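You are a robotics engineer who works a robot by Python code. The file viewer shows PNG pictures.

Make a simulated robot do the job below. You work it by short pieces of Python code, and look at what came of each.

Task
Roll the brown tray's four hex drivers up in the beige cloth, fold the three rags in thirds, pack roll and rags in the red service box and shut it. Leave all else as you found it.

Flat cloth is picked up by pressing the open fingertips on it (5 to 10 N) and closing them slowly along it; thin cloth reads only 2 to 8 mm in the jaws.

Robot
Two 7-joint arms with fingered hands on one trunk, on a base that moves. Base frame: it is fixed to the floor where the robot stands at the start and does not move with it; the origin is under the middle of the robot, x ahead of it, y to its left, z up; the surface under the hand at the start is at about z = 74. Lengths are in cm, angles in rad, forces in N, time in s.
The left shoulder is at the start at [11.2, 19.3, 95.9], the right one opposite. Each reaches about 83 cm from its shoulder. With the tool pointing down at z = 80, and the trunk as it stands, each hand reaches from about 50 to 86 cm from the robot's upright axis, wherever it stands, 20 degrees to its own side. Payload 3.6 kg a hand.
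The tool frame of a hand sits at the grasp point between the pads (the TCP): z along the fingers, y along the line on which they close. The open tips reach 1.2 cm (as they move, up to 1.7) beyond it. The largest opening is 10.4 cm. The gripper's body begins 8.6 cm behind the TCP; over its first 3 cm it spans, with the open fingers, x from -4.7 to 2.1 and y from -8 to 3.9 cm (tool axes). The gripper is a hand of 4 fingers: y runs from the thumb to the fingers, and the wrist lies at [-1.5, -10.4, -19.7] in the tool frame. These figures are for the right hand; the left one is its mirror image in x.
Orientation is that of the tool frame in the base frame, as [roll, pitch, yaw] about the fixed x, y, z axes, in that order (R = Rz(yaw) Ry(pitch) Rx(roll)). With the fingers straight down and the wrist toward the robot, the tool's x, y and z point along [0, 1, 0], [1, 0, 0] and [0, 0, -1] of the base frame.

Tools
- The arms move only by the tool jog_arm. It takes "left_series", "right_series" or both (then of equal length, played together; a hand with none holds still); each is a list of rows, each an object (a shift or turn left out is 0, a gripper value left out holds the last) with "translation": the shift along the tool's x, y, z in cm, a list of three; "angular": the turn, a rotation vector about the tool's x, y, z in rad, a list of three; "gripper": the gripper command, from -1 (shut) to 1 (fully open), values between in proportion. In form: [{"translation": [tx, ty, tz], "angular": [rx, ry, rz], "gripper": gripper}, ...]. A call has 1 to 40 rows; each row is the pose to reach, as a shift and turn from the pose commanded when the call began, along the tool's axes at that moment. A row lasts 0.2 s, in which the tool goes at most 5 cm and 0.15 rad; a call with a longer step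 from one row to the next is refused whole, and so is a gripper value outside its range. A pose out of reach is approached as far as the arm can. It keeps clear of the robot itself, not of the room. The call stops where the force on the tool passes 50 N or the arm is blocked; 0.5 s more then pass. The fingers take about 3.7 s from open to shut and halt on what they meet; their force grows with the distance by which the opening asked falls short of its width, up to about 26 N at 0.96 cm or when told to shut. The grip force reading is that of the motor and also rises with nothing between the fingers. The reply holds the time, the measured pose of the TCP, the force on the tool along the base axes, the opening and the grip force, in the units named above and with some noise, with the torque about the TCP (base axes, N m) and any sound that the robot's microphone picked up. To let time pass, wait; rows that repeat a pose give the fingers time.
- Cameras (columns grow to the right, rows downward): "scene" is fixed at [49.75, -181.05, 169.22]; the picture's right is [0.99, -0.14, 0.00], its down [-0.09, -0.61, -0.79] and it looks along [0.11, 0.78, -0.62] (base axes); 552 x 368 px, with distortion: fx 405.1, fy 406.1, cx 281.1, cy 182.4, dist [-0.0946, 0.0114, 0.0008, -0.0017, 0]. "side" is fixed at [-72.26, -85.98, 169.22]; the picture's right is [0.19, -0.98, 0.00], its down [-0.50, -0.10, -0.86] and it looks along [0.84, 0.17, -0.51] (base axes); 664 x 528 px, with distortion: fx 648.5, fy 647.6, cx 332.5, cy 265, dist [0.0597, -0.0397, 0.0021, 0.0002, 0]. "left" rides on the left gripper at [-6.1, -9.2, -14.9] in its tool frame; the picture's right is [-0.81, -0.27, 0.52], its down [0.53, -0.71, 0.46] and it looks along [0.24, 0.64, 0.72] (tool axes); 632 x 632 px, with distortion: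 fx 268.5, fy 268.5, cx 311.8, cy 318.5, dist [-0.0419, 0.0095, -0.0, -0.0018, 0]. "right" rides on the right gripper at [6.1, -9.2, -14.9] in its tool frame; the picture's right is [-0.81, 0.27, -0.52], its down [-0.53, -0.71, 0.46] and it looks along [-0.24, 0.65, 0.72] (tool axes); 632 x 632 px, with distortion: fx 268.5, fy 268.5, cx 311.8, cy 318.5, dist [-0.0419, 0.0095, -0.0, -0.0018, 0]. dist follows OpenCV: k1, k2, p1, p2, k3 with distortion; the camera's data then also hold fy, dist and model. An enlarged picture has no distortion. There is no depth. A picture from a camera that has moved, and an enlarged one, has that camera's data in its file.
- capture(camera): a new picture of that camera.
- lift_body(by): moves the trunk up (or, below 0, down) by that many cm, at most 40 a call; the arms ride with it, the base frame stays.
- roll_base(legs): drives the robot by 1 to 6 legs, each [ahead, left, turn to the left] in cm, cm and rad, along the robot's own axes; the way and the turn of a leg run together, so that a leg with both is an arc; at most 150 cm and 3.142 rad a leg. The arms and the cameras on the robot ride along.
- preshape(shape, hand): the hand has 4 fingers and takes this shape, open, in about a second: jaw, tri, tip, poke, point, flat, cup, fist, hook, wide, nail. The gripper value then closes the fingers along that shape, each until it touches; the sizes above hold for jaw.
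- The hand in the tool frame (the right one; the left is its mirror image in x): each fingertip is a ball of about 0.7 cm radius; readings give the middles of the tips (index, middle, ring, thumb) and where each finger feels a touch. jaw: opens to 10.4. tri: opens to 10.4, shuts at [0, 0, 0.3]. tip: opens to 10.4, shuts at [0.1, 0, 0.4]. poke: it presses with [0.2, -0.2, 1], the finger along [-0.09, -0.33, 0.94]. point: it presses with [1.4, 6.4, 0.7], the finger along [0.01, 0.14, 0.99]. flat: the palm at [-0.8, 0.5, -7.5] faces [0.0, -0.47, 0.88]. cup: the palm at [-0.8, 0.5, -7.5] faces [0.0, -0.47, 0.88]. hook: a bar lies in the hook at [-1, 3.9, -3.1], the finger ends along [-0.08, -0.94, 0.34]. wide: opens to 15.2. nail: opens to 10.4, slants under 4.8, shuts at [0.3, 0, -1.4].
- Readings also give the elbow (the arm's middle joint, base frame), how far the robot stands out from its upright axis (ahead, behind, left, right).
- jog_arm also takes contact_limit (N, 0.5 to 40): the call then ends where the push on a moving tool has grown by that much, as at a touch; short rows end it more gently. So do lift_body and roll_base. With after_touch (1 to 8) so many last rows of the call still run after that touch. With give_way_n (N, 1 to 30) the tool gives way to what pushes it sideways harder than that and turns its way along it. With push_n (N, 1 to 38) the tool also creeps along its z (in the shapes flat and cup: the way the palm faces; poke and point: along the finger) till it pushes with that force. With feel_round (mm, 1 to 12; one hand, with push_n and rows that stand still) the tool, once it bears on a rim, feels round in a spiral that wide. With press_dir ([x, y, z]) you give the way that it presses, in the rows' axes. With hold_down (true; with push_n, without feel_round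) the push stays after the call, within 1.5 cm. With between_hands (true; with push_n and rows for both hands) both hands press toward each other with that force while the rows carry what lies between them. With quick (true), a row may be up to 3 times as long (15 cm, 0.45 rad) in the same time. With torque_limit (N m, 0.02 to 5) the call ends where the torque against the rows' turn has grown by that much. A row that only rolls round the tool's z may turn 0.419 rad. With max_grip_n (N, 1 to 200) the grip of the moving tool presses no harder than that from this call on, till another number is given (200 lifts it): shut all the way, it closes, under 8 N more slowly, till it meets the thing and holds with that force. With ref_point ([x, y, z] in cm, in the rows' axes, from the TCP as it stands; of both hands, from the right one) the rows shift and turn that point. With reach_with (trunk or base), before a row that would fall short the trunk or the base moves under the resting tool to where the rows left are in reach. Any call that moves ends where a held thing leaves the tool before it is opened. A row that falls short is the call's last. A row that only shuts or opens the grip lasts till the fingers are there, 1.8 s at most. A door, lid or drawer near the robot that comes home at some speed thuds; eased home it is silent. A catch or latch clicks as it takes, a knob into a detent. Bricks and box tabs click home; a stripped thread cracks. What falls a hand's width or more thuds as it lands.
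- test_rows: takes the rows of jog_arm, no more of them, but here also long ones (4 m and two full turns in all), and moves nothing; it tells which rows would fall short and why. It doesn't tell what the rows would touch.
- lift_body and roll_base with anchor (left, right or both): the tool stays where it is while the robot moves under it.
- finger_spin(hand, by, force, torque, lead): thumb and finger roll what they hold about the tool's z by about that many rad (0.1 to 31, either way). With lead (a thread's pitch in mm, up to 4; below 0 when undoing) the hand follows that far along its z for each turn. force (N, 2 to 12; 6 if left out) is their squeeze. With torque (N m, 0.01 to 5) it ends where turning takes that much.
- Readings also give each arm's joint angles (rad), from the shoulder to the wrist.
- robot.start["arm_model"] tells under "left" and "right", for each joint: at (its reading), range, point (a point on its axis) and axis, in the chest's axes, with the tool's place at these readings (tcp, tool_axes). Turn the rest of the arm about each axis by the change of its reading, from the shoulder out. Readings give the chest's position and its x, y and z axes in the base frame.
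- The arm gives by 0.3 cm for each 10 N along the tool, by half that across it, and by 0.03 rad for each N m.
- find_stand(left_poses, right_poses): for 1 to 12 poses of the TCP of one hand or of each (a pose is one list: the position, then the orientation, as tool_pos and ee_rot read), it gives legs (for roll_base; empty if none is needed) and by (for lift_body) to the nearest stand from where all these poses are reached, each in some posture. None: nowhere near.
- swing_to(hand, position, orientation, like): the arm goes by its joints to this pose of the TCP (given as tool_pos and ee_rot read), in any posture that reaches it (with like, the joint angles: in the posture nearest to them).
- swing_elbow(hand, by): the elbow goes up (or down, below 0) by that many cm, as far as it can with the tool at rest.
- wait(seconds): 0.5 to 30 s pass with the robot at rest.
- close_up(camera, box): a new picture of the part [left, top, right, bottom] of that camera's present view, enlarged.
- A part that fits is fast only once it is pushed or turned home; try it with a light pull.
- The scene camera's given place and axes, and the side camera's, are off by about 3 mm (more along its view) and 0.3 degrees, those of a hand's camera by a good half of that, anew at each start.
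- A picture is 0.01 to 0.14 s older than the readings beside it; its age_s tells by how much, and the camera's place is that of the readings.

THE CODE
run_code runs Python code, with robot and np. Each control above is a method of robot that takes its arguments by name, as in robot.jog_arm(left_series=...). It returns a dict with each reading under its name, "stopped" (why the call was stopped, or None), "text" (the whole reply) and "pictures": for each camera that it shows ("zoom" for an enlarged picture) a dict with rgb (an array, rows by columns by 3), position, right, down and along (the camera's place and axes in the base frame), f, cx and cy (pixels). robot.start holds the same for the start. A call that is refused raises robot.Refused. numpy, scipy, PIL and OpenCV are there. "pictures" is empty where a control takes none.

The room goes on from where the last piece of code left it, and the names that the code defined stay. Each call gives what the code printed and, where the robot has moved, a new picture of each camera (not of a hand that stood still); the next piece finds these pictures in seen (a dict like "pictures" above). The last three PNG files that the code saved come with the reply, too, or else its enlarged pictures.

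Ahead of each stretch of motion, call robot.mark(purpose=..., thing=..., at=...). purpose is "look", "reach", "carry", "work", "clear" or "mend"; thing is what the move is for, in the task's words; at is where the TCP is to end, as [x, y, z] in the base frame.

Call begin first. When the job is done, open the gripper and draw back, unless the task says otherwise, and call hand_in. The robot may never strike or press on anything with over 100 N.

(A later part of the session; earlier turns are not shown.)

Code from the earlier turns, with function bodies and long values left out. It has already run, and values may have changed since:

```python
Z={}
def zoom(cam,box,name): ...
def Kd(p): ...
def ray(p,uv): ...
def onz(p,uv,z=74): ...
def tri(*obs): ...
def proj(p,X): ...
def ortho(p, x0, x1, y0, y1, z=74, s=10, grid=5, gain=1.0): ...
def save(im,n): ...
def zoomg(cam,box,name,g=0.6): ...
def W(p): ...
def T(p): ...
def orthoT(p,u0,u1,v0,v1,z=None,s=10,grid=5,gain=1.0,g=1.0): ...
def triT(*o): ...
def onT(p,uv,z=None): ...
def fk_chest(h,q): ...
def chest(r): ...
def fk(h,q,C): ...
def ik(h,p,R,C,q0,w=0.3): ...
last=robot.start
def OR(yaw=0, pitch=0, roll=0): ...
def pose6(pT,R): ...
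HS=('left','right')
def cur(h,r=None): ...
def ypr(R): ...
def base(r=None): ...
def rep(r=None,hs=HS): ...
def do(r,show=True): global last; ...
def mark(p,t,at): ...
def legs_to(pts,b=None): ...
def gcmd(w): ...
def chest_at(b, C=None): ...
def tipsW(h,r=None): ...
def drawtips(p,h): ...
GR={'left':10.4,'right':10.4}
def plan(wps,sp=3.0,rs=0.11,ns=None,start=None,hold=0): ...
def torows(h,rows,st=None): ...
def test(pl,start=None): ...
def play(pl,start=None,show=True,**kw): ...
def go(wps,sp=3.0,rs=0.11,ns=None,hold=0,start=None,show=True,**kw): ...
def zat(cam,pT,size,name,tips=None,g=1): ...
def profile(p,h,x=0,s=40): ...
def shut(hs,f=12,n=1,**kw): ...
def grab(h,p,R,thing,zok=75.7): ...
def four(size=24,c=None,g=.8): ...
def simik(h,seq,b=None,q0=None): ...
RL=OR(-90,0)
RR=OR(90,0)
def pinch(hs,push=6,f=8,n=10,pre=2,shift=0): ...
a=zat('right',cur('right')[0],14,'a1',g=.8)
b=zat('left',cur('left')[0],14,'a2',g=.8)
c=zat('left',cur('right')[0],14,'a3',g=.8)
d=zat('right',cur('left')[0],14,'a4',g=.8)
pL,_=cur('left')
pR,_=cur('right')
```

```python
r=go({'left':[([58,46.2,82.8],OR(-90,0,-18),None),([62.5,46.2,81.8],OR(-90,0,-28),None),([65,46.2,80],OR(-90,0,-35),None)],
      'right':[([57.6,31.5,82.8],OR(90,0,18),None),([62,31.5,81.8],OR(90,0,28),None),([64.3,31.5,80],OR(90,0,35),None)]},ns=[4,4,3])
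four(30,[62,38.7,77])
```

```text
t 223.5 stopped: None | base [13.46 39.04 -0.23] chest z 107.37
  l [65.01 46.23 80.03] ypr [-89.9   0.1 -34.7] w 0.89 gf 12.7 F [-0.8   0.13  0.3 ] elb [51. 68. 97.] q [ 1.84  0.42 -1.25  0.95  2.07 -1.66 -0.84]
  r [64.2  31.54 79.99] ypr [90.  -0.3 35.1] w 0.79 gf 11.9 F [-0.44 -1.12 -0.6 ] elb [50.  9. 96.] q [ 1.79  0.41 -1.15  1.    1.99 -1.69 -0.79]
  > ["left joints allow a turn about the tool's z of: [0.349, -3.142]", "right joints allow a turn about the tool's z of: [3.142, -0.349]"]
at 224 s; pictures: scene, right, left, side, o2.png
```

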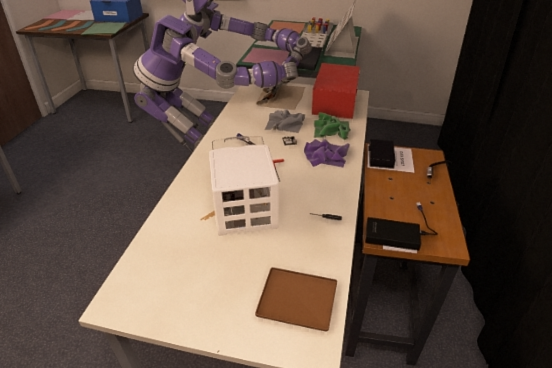

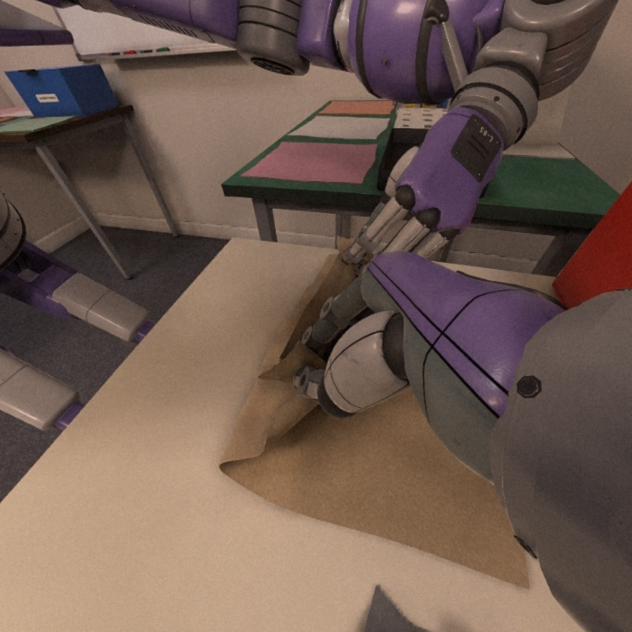

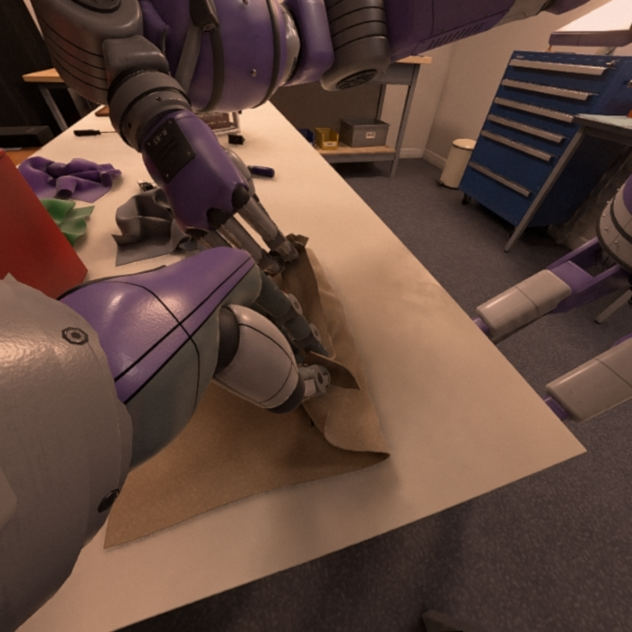

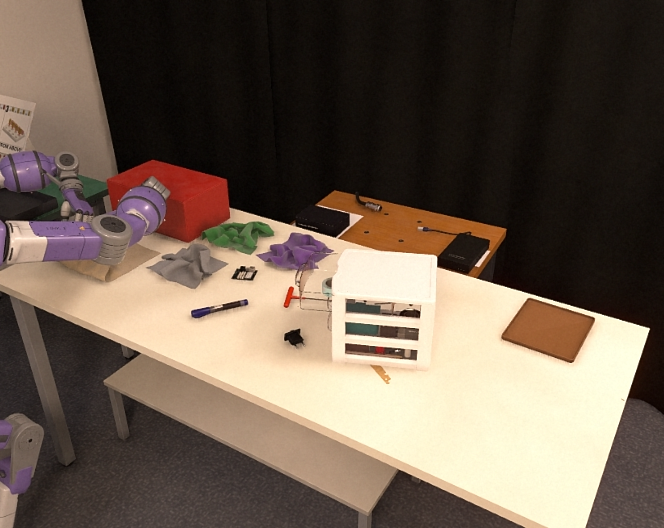

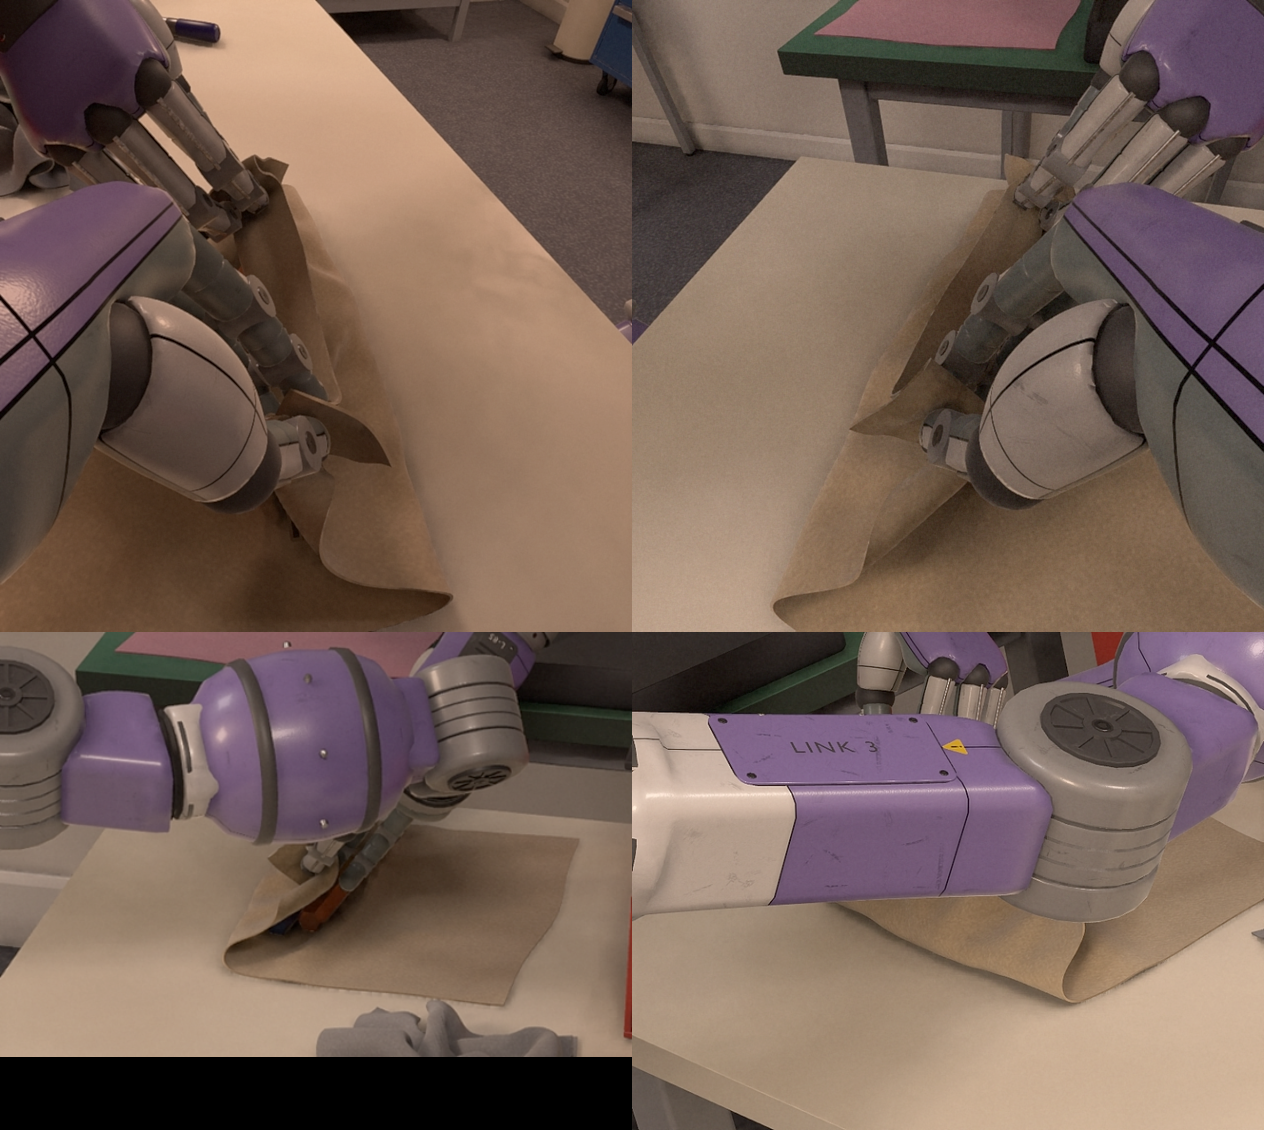

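```python
L=seen['left'];Rg=seen['right']
print('left cam: far-left',onT(L,(106,547),74.1),'fold left',onT(L,(389,456),74.5))
print('right cam: far-right',onT(Rg,(528,588),74.1),'fold right',onT(Rg,(220,467),74.5))
c=zat('scene',[64,31,76],16,'a3',g=.6);save(c['im'],'o2')
print('orange end',[onT(Z['a3'],(240,215),zz) for zz in(75,)])
save(np.hstack([orthoT(L,52,86,30,58,z=74.2,s=20,grid=2,g=.8),orthoT(Rg,52,86,20,48,z=74.2,s=20,grid=2,g=.8)]),'o1')
```

```text
left cam: far-left [79.69 51.71 74.1 ] fold left [60.53 51.52 74.5 ]
right cam: far-right [79.25 24.25 74.1 ] fold right [59.1  25.33 74.5 ]
orange end [array([61.41, 27.8 , 75.  ])]
at 224 s; pictures: o2.png, o1.png
```

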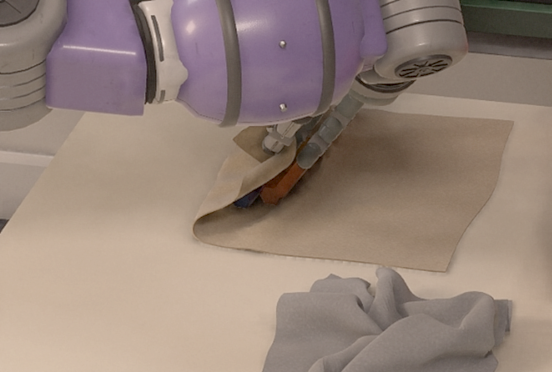

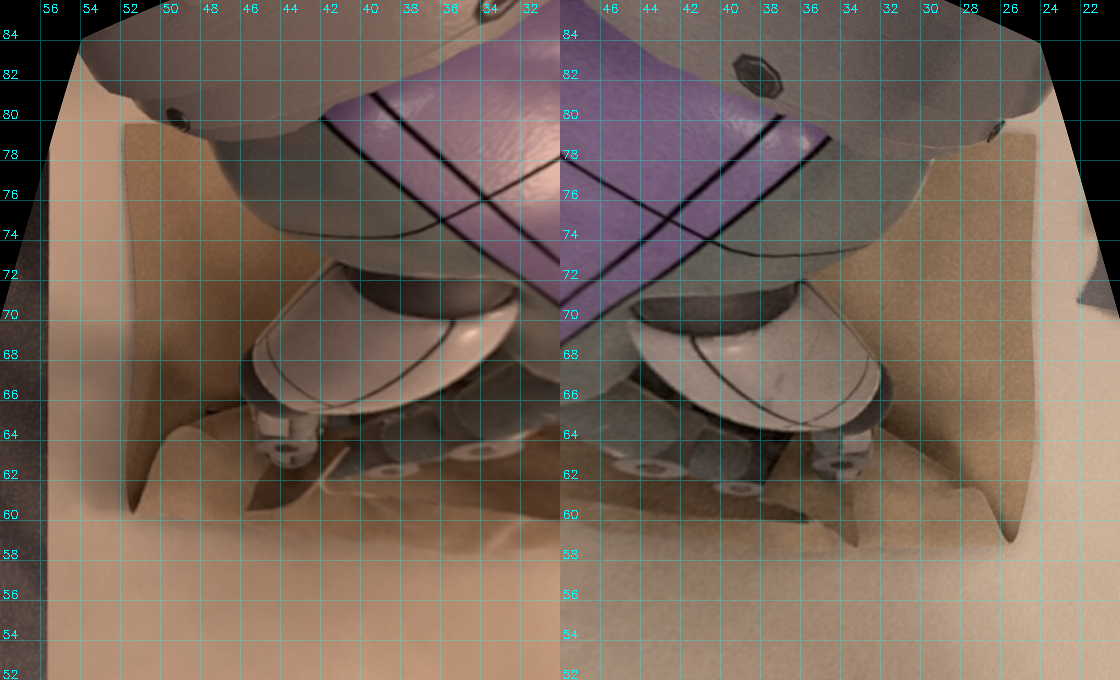

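```python
pl=plan({'left':[([66.7,46.2,78.6],OR(-90,0,-36),None),([67.3,46.2,77.2],OR(-90,0,-36),None)],
      'right':[([65.8,31.5,78.6],OR(90,0,36),None),([66.4,31.5,77.2],OR(90,0,36),None)]},ns=[3,3])
t=test(pl)
if 'every row' in t['text']:
    play(pl)
    four(22,[63,38.7,77])
    c=zat('scene',[64,31,76],14,'a3',g=.6);save(c['im'],'o3')
```

```text
TEST every row is in reach
left fingertips at the last pose, as now bent (base frame): [[78.2, 19.2, 77.3], [79.5, 18.7, 76.3], [81.1, 18.5, 75.5], [79.2, 20.4, 77.2]]
right fingertips at the last pose, as now bent (base frame): [[73.0, 7.6, 77.3], [74.3, 7.0, 76.4], [75.5, 6.2, 75.6], [73.0, 6.1, 77.1]]
t 225.3 stopped: None | base [13.46 39.04 -0.23] chest z 107.37
  l [67.3  46.22 77.21] ypr [-90.3  -0.  -35.9] w 0.88 gf 11.9 F [-0.69 -0.15  1.2 ] elb [52. 62. 98.] q [ 1.86  0.23 -1.27  0.55  2.03 -1.75 -1.05]
  r [66.49 31.49 77.19] ypr [89.9  0.4 35.8] w 0.79 gf 12.0 F [-0.04 -0.76  0.2 ] elb [52. 14. 96.] q [ 1.81  0.27 -1.16  0.68  1.95 -1.74 -0.97]
  > ["left joints allow a turn about the tool's z of: [0.0, -2.967]", "right joints allow a turn about the tool's z of: [2.967, -0.175]"]
at 225 s; pictures: scene, right, left, side, o2.png, o3.png
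```

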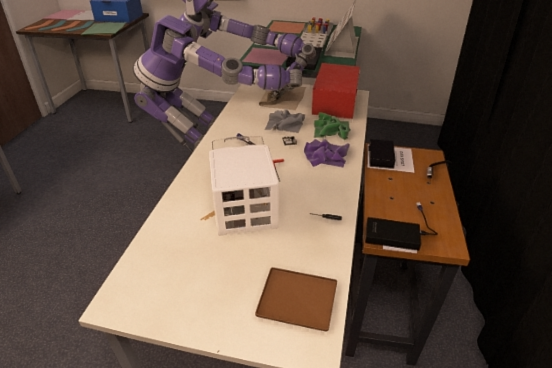

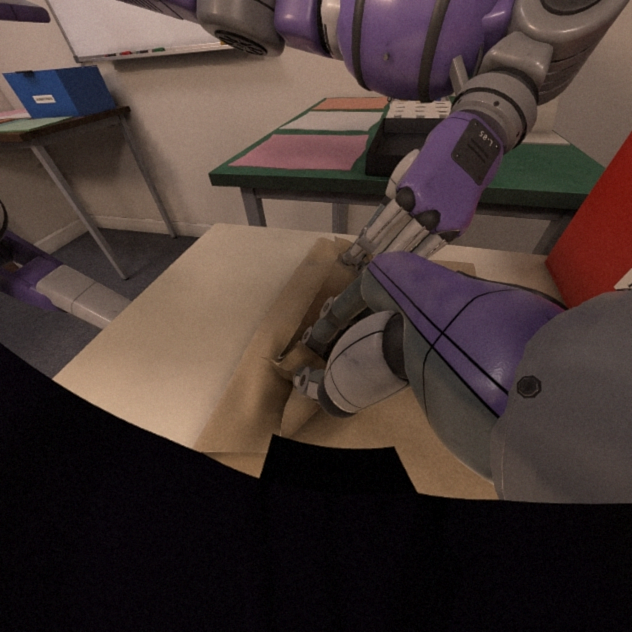

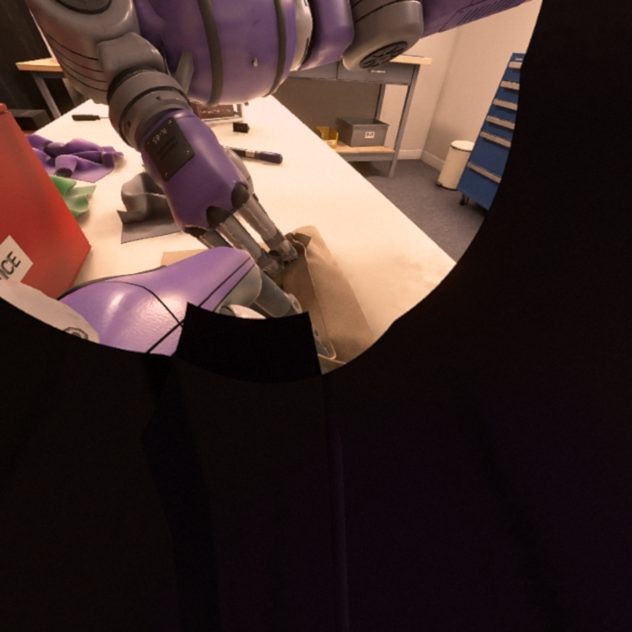

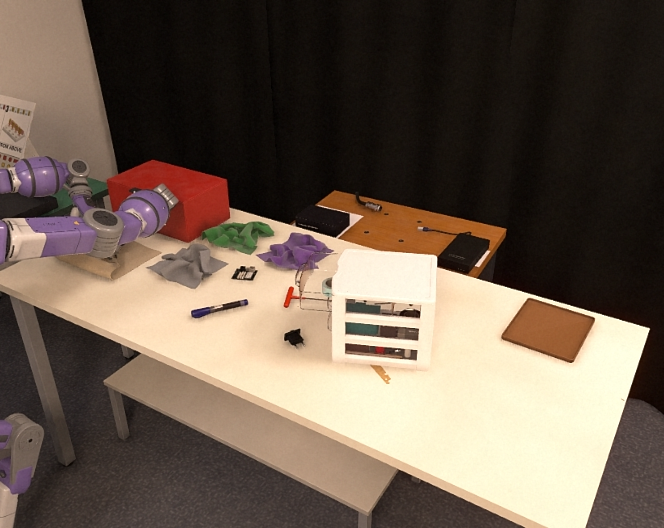

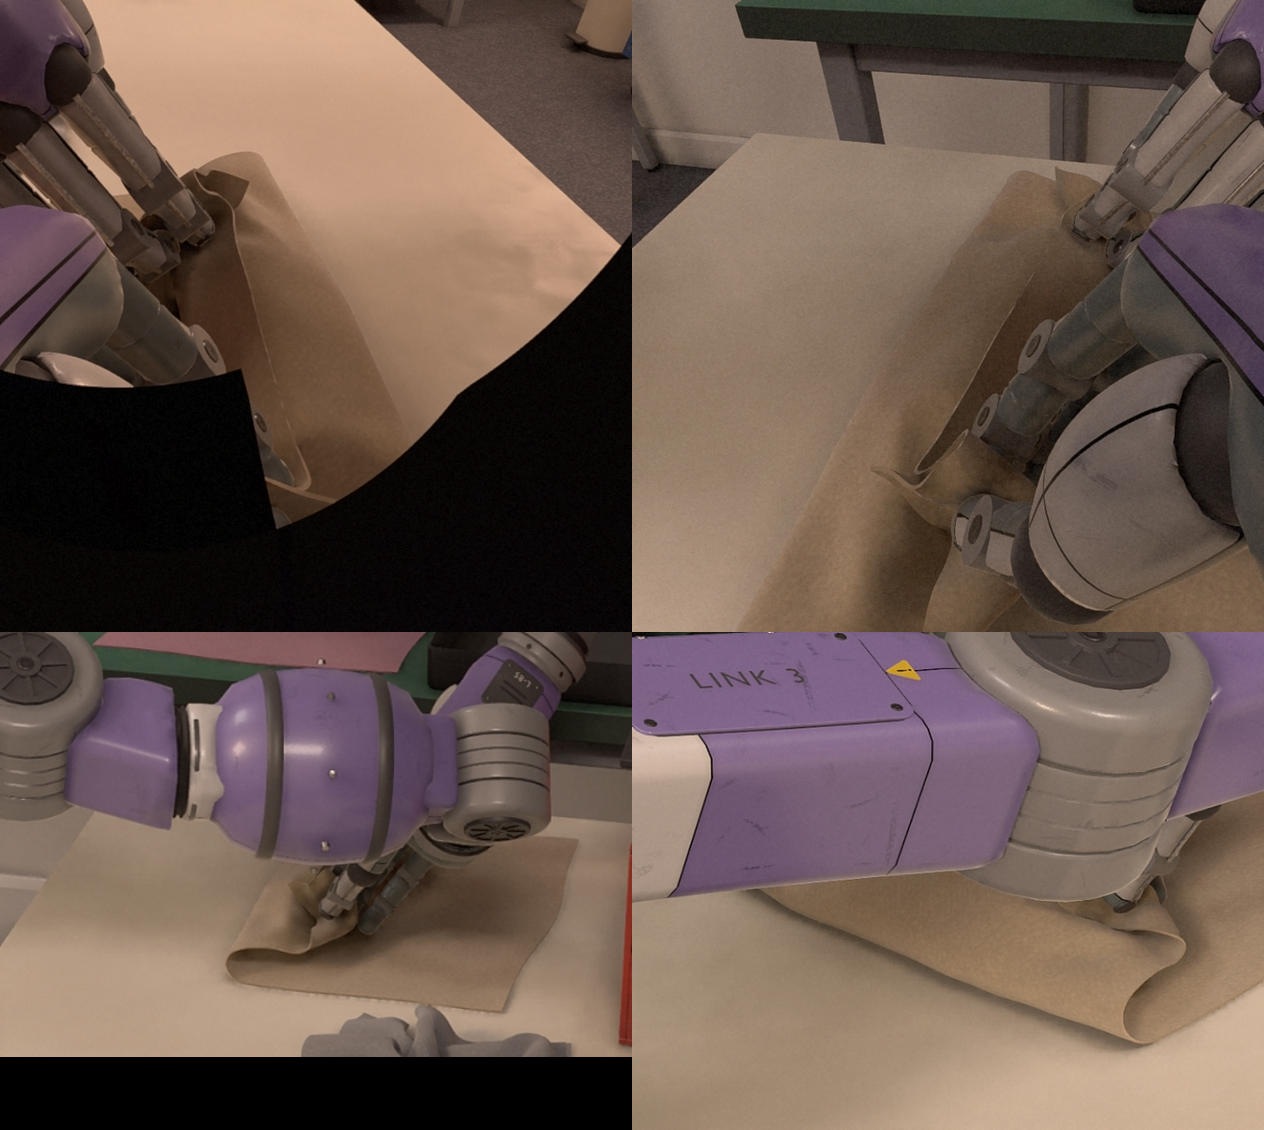

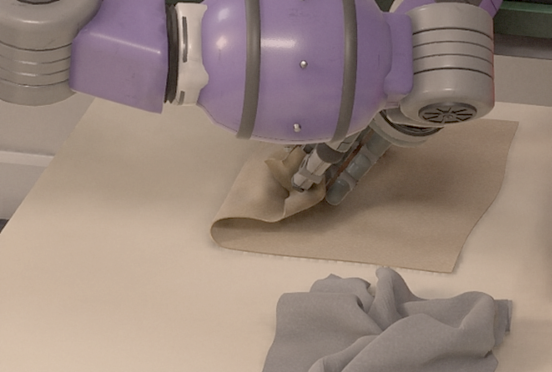

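```python
mark('clear','beige cloth',[63,54,84])
pL,RL=cur('left');pR,RR=cur('right')
r=go({'left':[(pL+[0,1.2,0],RL,3.0),(pL+[0,3.5,.8],OR(-90,0,-32),3.0),([65,53,82],OR(-80,0,-15),None),([61,55,85],OR(-55,0,0),None)],
      'right':[(pR+[0,-1.2,0],RR,3.0),(pR+[0,-3.5,.8],OR(90,0,32),3.0),([64.5,24.5,82],OR(80,0,15),None),([61,22.5,85],OR(55,0,0),None)]},ns=[5,3,4,5])
four(30,[64,38.5,76])
```

```text
t 229.2 stopped: None | base [13.46 39.04 -0.23] chest z 107.35
  l [60.99 54.97 85.02] ypr [-54.5  -0.    0. ] w 3.06 gf 0.1 F [ 0.05 -0.41  0.2 ] elb [ 37.  86. 103.] q [ 1.86  1.18 -1.25  2.13  1.5  -1.01 -0.03]
  r [60.97 22.54 85.04] ypr [55.  -0.1  0.1] w 2.95 gf 0.0 F [-0.01  0.32 -0.3 ] elb [ 37.  -8. 101.] q [ 1.73  1.14 -1.09  2.12  1.48 -1.08 -0.04]
  > ["left joints allow a turn about the tool's z of: [3.142, -2.618]", "right joints allow a turn about the tool's z of: [2.618, -3.142]"]
at 229 s; pictures: scene, right, left, side, o2.png
```

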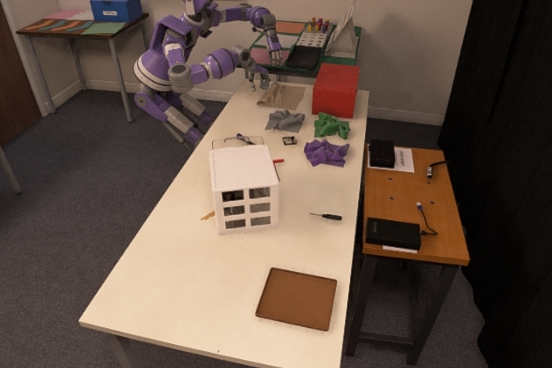

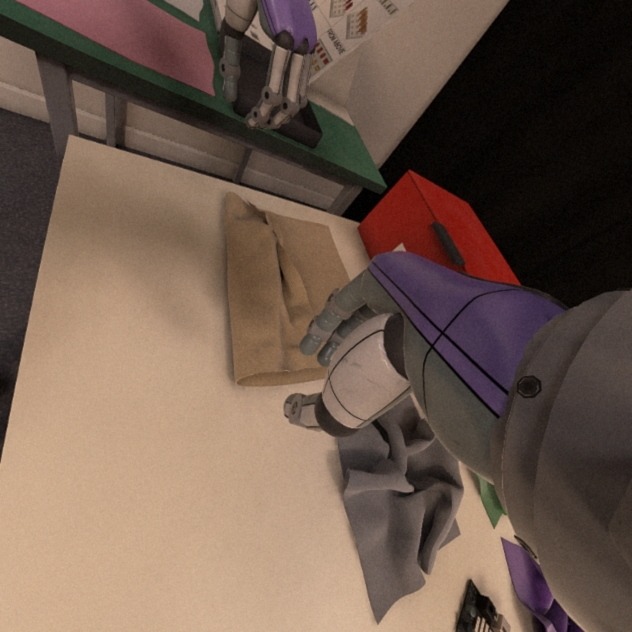

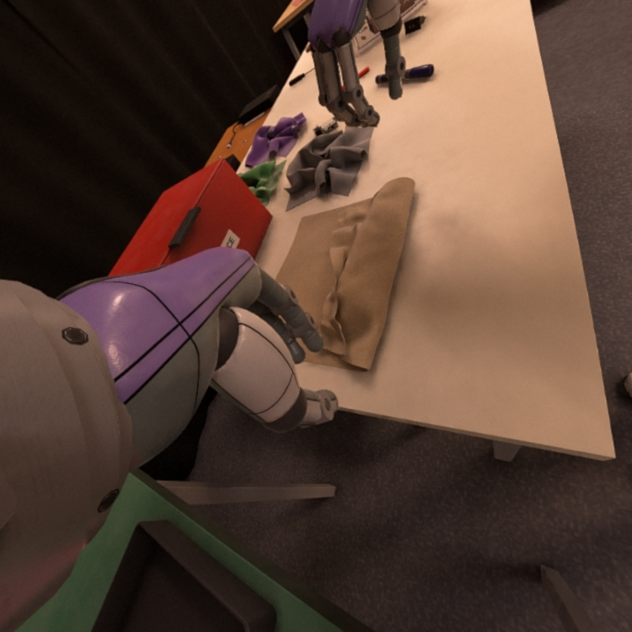

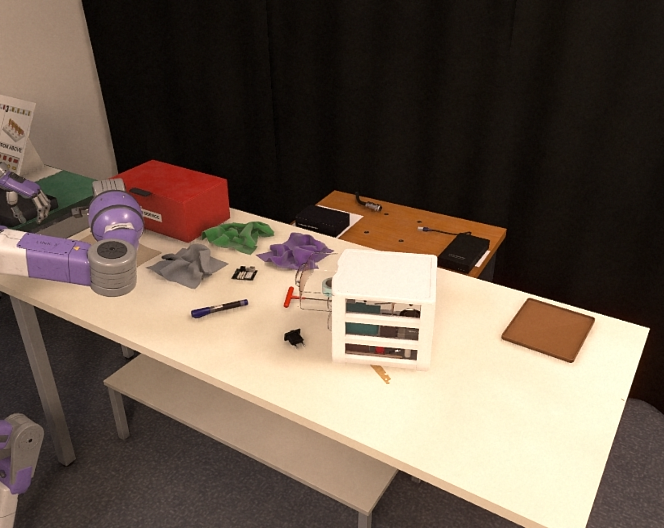

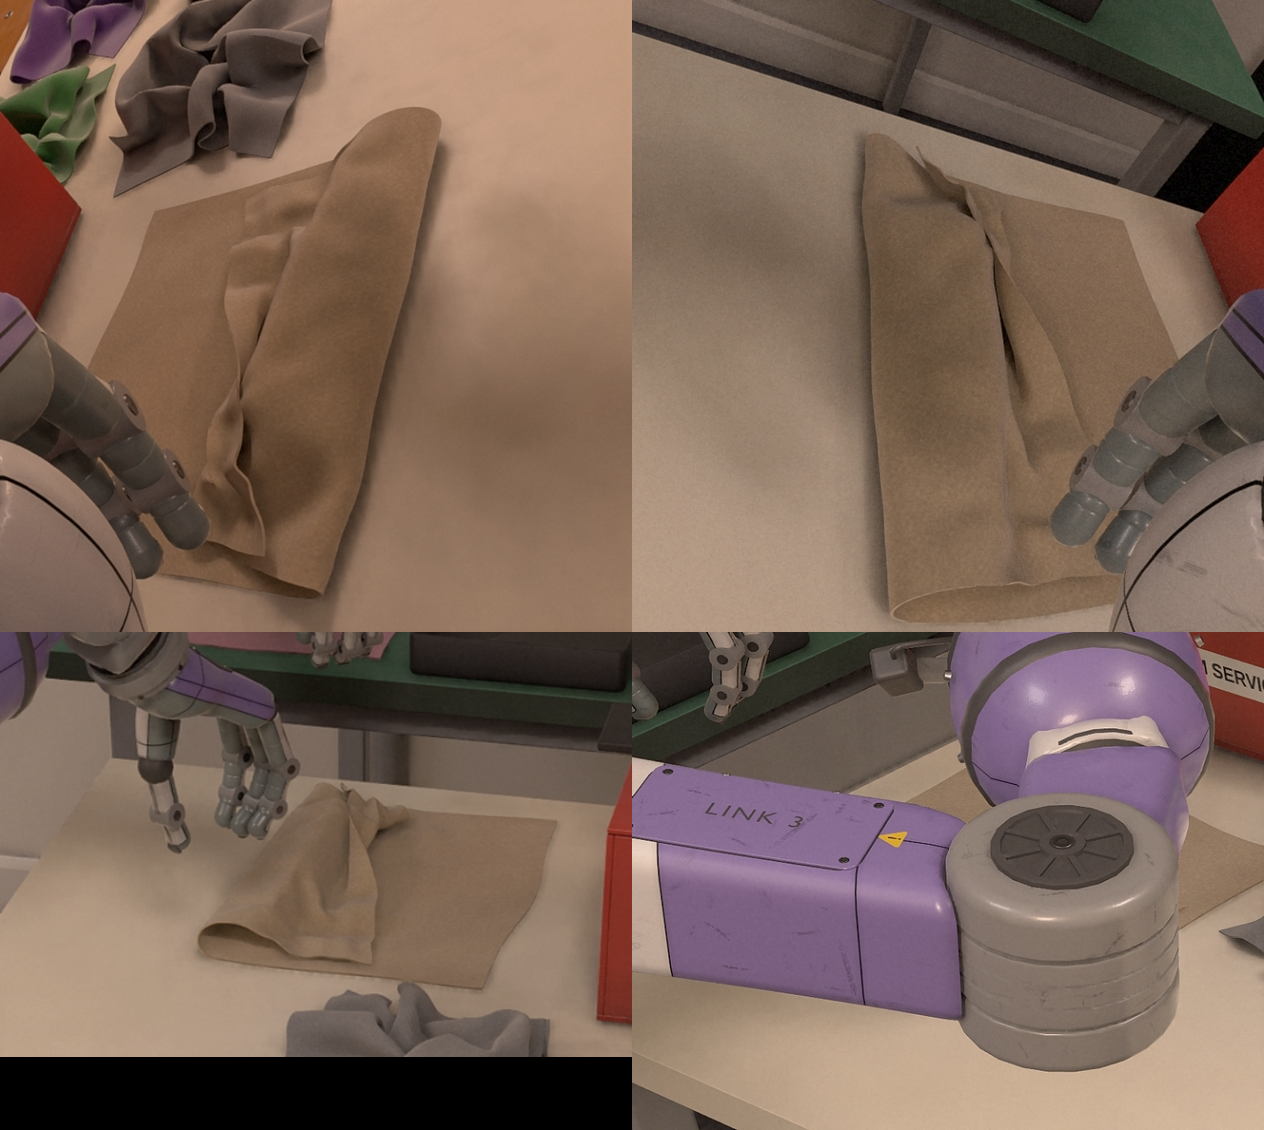

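```python
a=zat('left',[65,40,76],32,'a1',g=.8);b=zat('right',[65,38,76],32,'a2',g=.8)
save(np.hstack([orthoT(a,52,84,21,56,z=74.3,s=18,grid=2,g=.8),orthoT(b,52,84,21,56,z=74.3,s=18,grid=2,g=.8)]),'o1')
c=zat('left',[65,46,76],14,'a3',g=.7);d=zat('right',[65,46,76],14,'a4',g=.7)
save(np.hstack([c['im'],d['im']]),'o2')
c=zat('scene',[65,36,76],12,'a5',g=.6);save(c['im'],'o3')
```

```text
at 229 s; pictures: o1.png, o2.png, o3.png
```

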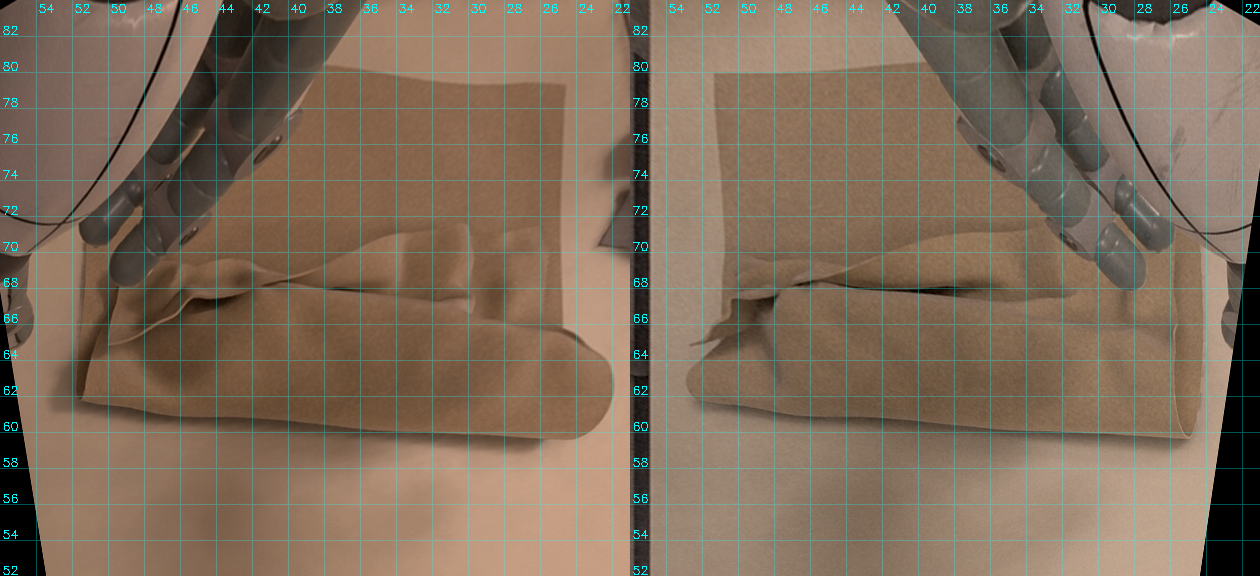

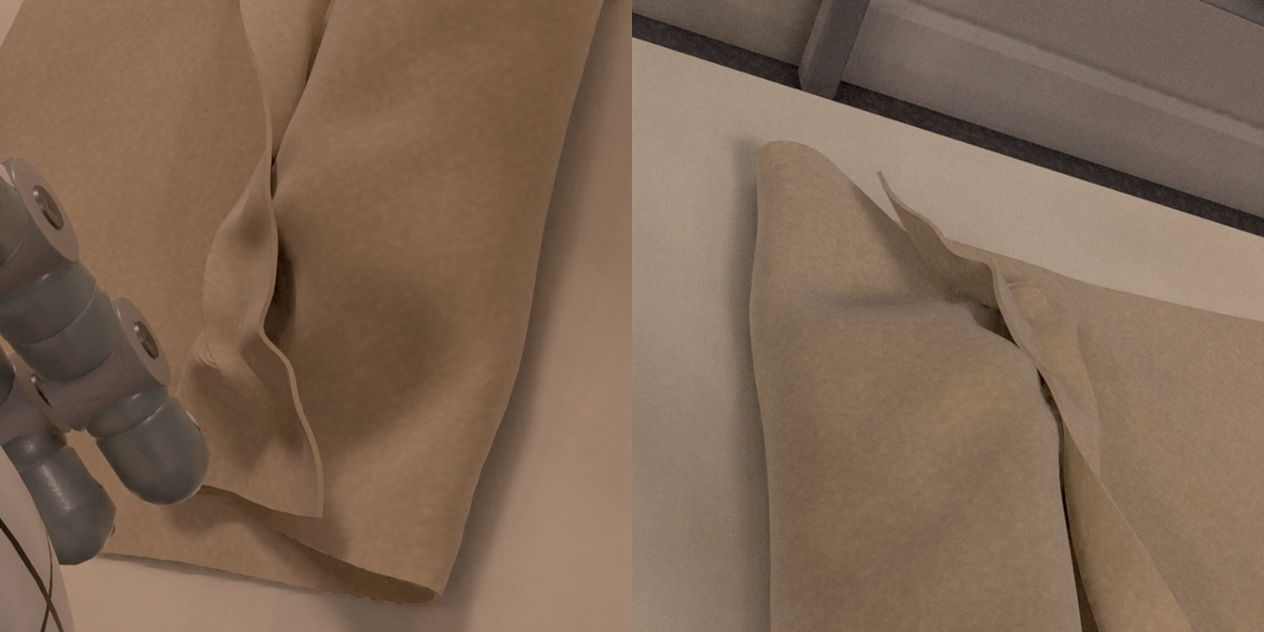

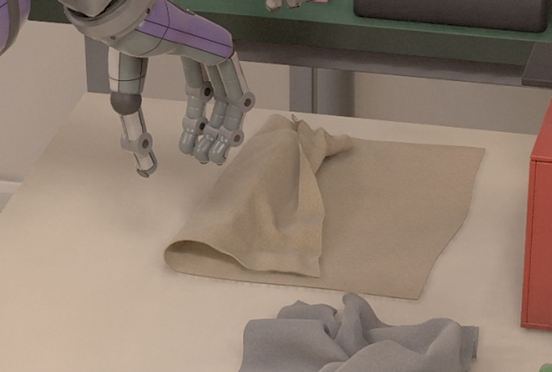

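```python
def tcp_for(h,tipT,R,tip_tool):
    return np.array(tipT,float)-T(R@np.array(tip_tool,float))
mark('reach','beige cloth',[62,38.8,79])
RL=OR(-88,0,6);RR=OR(-4,22)
th=[0,-4.65,0.25]   # thumb at opening 7.8
p0=tcp_for('right',[62.6,39.0,80.5],RR,th);print(p0)
pl=plan({'left':[([71,52,83],OR(-78,0,3),3.5),([76.5,47.3,77],RL,4)],'right':[([64,30,86],OR(20,12),5.5),(p0,RR,7.8)]})
t=test(pl)
simik('right',[(p0,RR),([62.5,39,76.8],OR(-4,18)),([62,39,78],OR(-4,-20)),([62,39,78],OR(-4,-50))])
```

```text
[66.81 38.71 82.47]
TEST every row is in reach
left fingertips at the last pose, as now bent (base frame): [[86.9, 15.8, 76.5], [88.5, 15.3, 76.6], [90.0, 14.7, 77.2], [88.9, 19.9, 76.6]]
right fingertips at the last pose, as now bent (base frame): [[78.3, 12.7, 82.9], [77.6, 11.1, 82.9], [76.9, 9.7, 83.3], [74.3, 13.8, 81.3]]
  r [66.81 38.71 82.47] [-4. 22.  0.] q [ 1.51  0.36 -1.24  2.12 -0.02 -1.79  1.29] err 0.0 0.00 elb [47. 11. 88.] wr [50. 38. 97.]
  r [62.5 39.  76.8] [-4. 18.  0.] q [ 1.39  0.37 -1.32  2.15 -0.09 -1.8   1.36] err 0.0 0.00 elb [44. 11. 85.] wr [46. 39. 92.]
  r [62 39 78] [ -4. -20.   0.] q [ 1.46  0.22 -0.92  1.83  0.61 -1.98  1.12] err 0.0 0.00 elb [47. 15. 87.] wr [ 59.  38. 100.]
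  r [62 39 78] [ -4. -50.  -0.] q [ 1.64  0.14 -0.92  1.29  1.07 -2.01  1.  ] err 0.0 0.00 elb [50. 17. 92.] wr [70. 37. 99.]
at 229 s; pictures: scene, side
```

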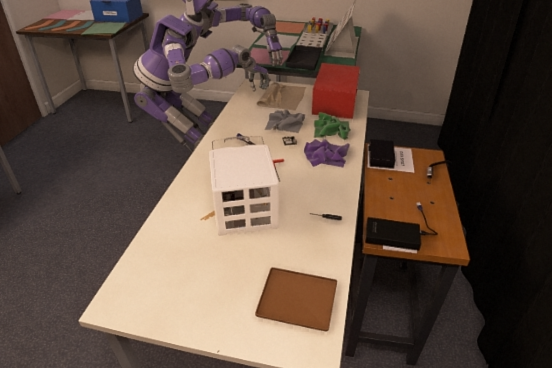

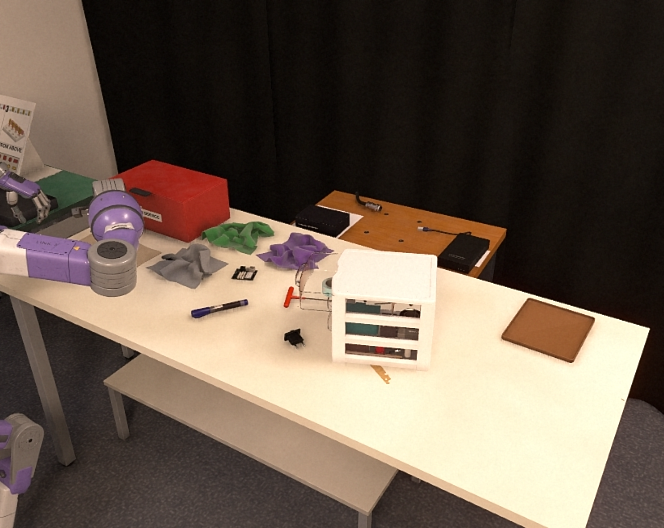

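```python
play(pl)
mark('work','beige cloth',[76.5,47.3,75.1])
go({'left':[([76.5,47.3,75.6],RL,None)]},ns=[2],show=False)
r=robot.jog_arm(left_series=[{},{},{}],push_n=4,hold_down=True);do(r,False);rep(last,['left'])
print(last['right_fingertips'])
th=last['right_fingertips'][3]
r=go({'right':[(tcp_for('right',[62.7,39.0,76.6],RR,th),RR,None)]},ns=[8],contact_limit=2)
print('thumb',T(tipsW('right'))[3])
four(22,[64,39,76])
```

```text
t 232.0 stopped: None | base [13.46 39.04 -0.23] chest z 107.35
  l [76.44 47.21 76.93] ypr [-88.2  -0.1   5.7] w 3.98 gf 0.2 F [ 0.36 -0.4   0.4 ] elb [50. 71. 98.] q [ 1.84  0.51 -1.26  1.11  1.77 -1.15 -1.12]
  r [66.85 38.69 82.43] ypr [-4.  21.8 -0.2] w 7.74 gf 0.1 F [0.33 0.55 0.4 ] elb [48. 10. 91.] q [ 1.61  0.38 -1.33  2.11  0.05 -1.79  1.4 ]
  > ["left joints allow a turn about the tool's z of: [0.698, -1.92]", "right joints allow a turn about the tool's z of: [0.349, -4.538]"]
t 233.8 stopped: None | base [13.46 39.04 -0.23] chest z 107.35
  l [76.51 47.26 75.25] ypr [-88.1   0.4   5.9] w 3.98 gf 0.2 F [-0.02 -0.22  1.5 ] elb [50. 70. 97.] q [ 1.81  0.5  -1.25  1.09  1.77 -1.13 -1.16]
  > ['left_mean force: [0.25, -0.22, 0.5]', 'left_still pressing with: 4', 'right_mean force: [0.7, 0.58, 0.36]', "left joints allow a turn about the tool's z of: [0.524, -1.92]"]
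[[0.63, 4.56, 0.49], [-1.14, 4.64, 0.34], [-2.69, 4.61, 0.02], [0.0, -4.65, 0.33]]
t 236.0 stopped: None | base [13.46 39.04 -0.23] chest z 107.35
  r [66.86 38.68 78.71] ypr [-3.9 22.3 -0. ] w 7.74 gf 0.0 F [0.89 0.76 1.4 ] elb [47. 10. 89.] q [ 1.54  0.4  -1.38  2.07 -0.04 -1.72  1.43]
  > ['left_still pressing with: 4', "right joints allow a turn about the tool's z of: [1.222, -4.712]"]
thumb [62.7  38.97 76.64]
at 236 s; pictures: scene, right, left, side, o2.png
```

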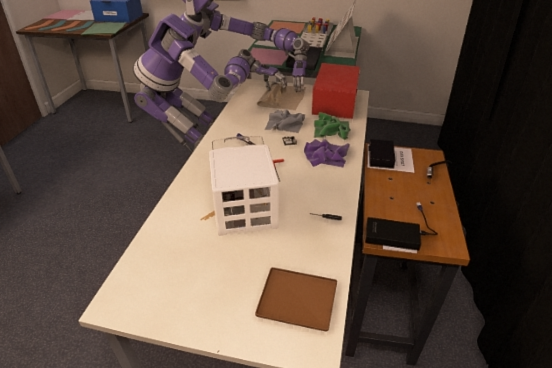

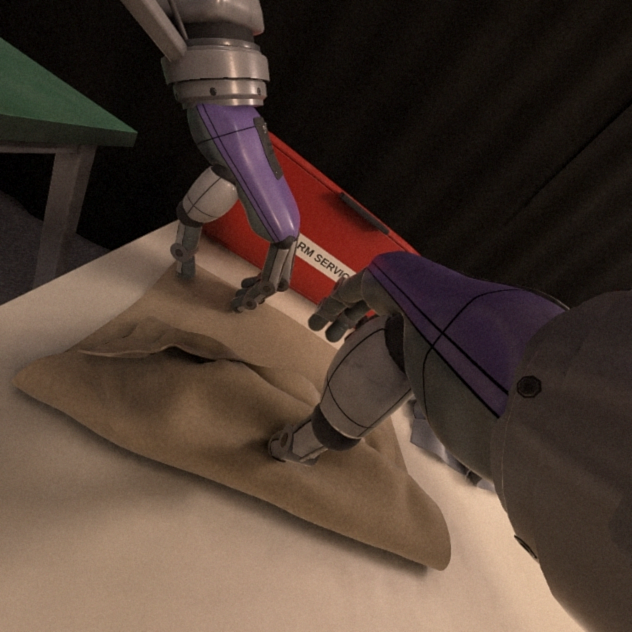

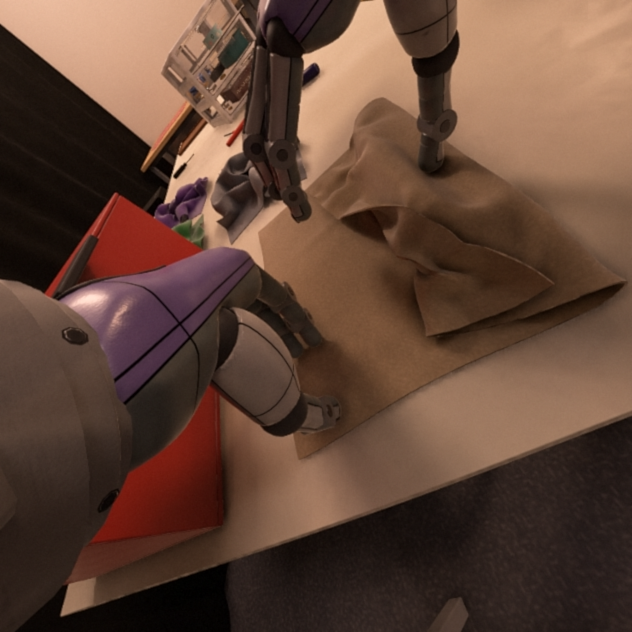

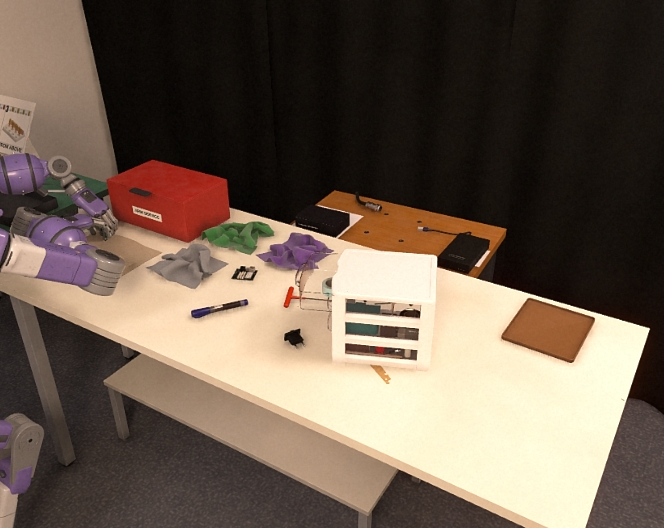

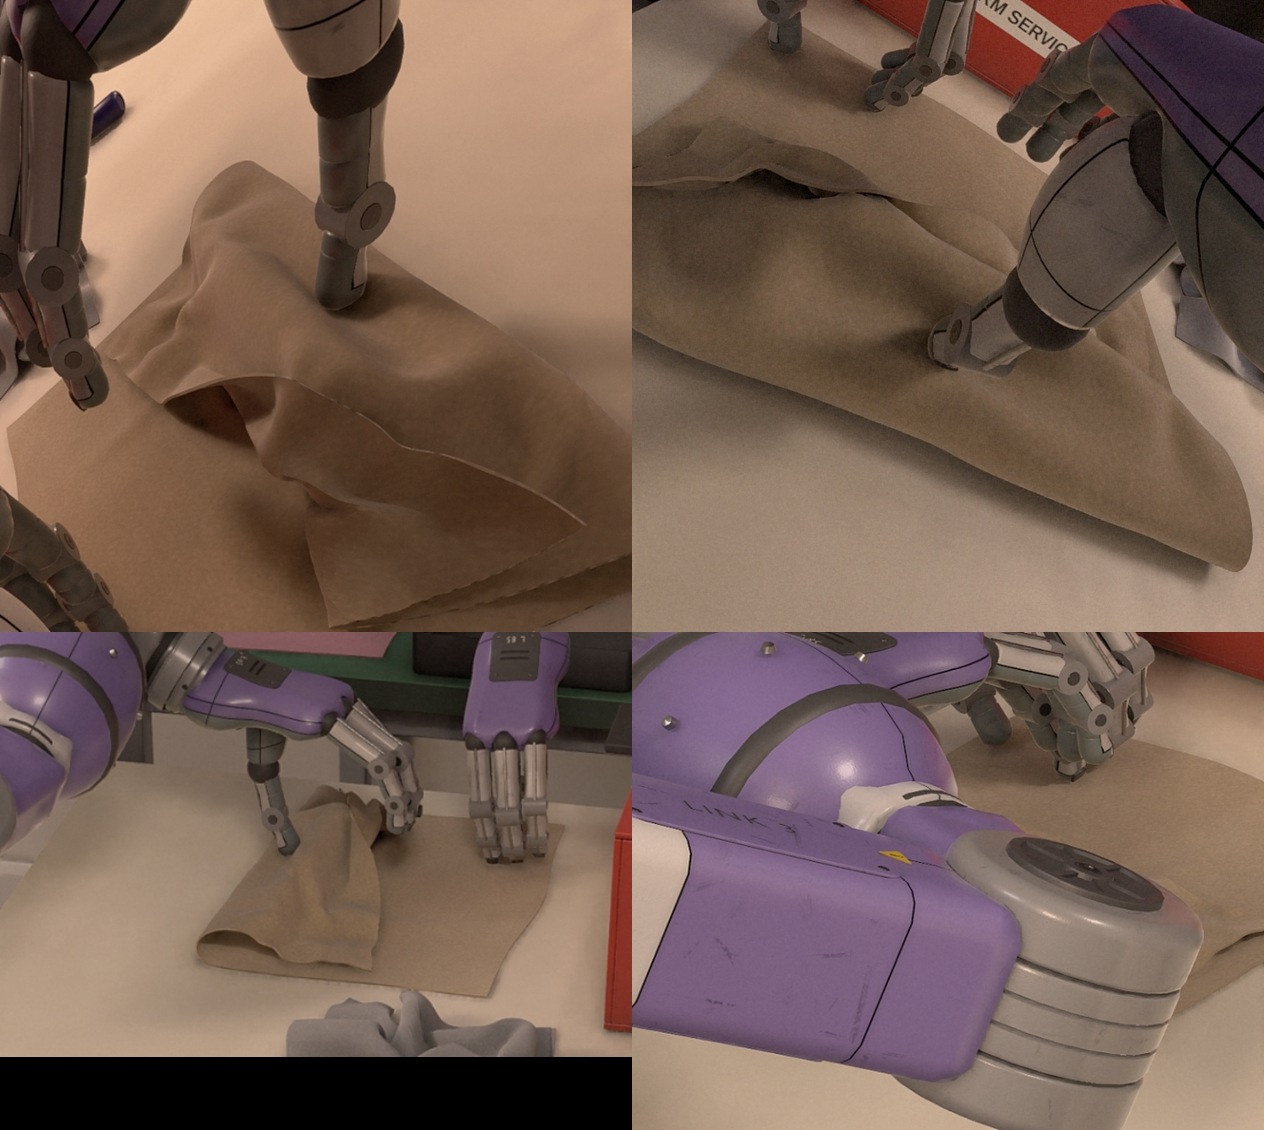

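```python
def pdir(h,d=(0,0,-1)): return [float(x) for x in cur(h)[1].T@W(d)]
p,R=cur('right')
r=go({'right':[(p+[-3.2,0.2,0],R,None)]},ns=[12],push_n=2,press_dir=pdir('right'))
print('thumb',T(tipsW('right'))[3])
four(22,[64,39,76])
```

```text
t 239.0 stopped: None | base [13.46 39.04 -0.23] chest z 107.35
  r [63.67 38.91 78.89] ypr [-3.9 22.2  0. ] w 7.84 gf 0.1 F [0.47 1.03 0.5 ] elb [46. 10. 88.] q [ 1.5   0.39 -1.4   2.16 -0.08 -1.81  1.44]
  > ['left_still pressing with: 4', "right joints allow a turn about the tool's z of: [1.047, -4.887]"]
thumb [59.22 39.19 76.8 ]
at 239 s; pictures: scene, right, side, o2.png
```

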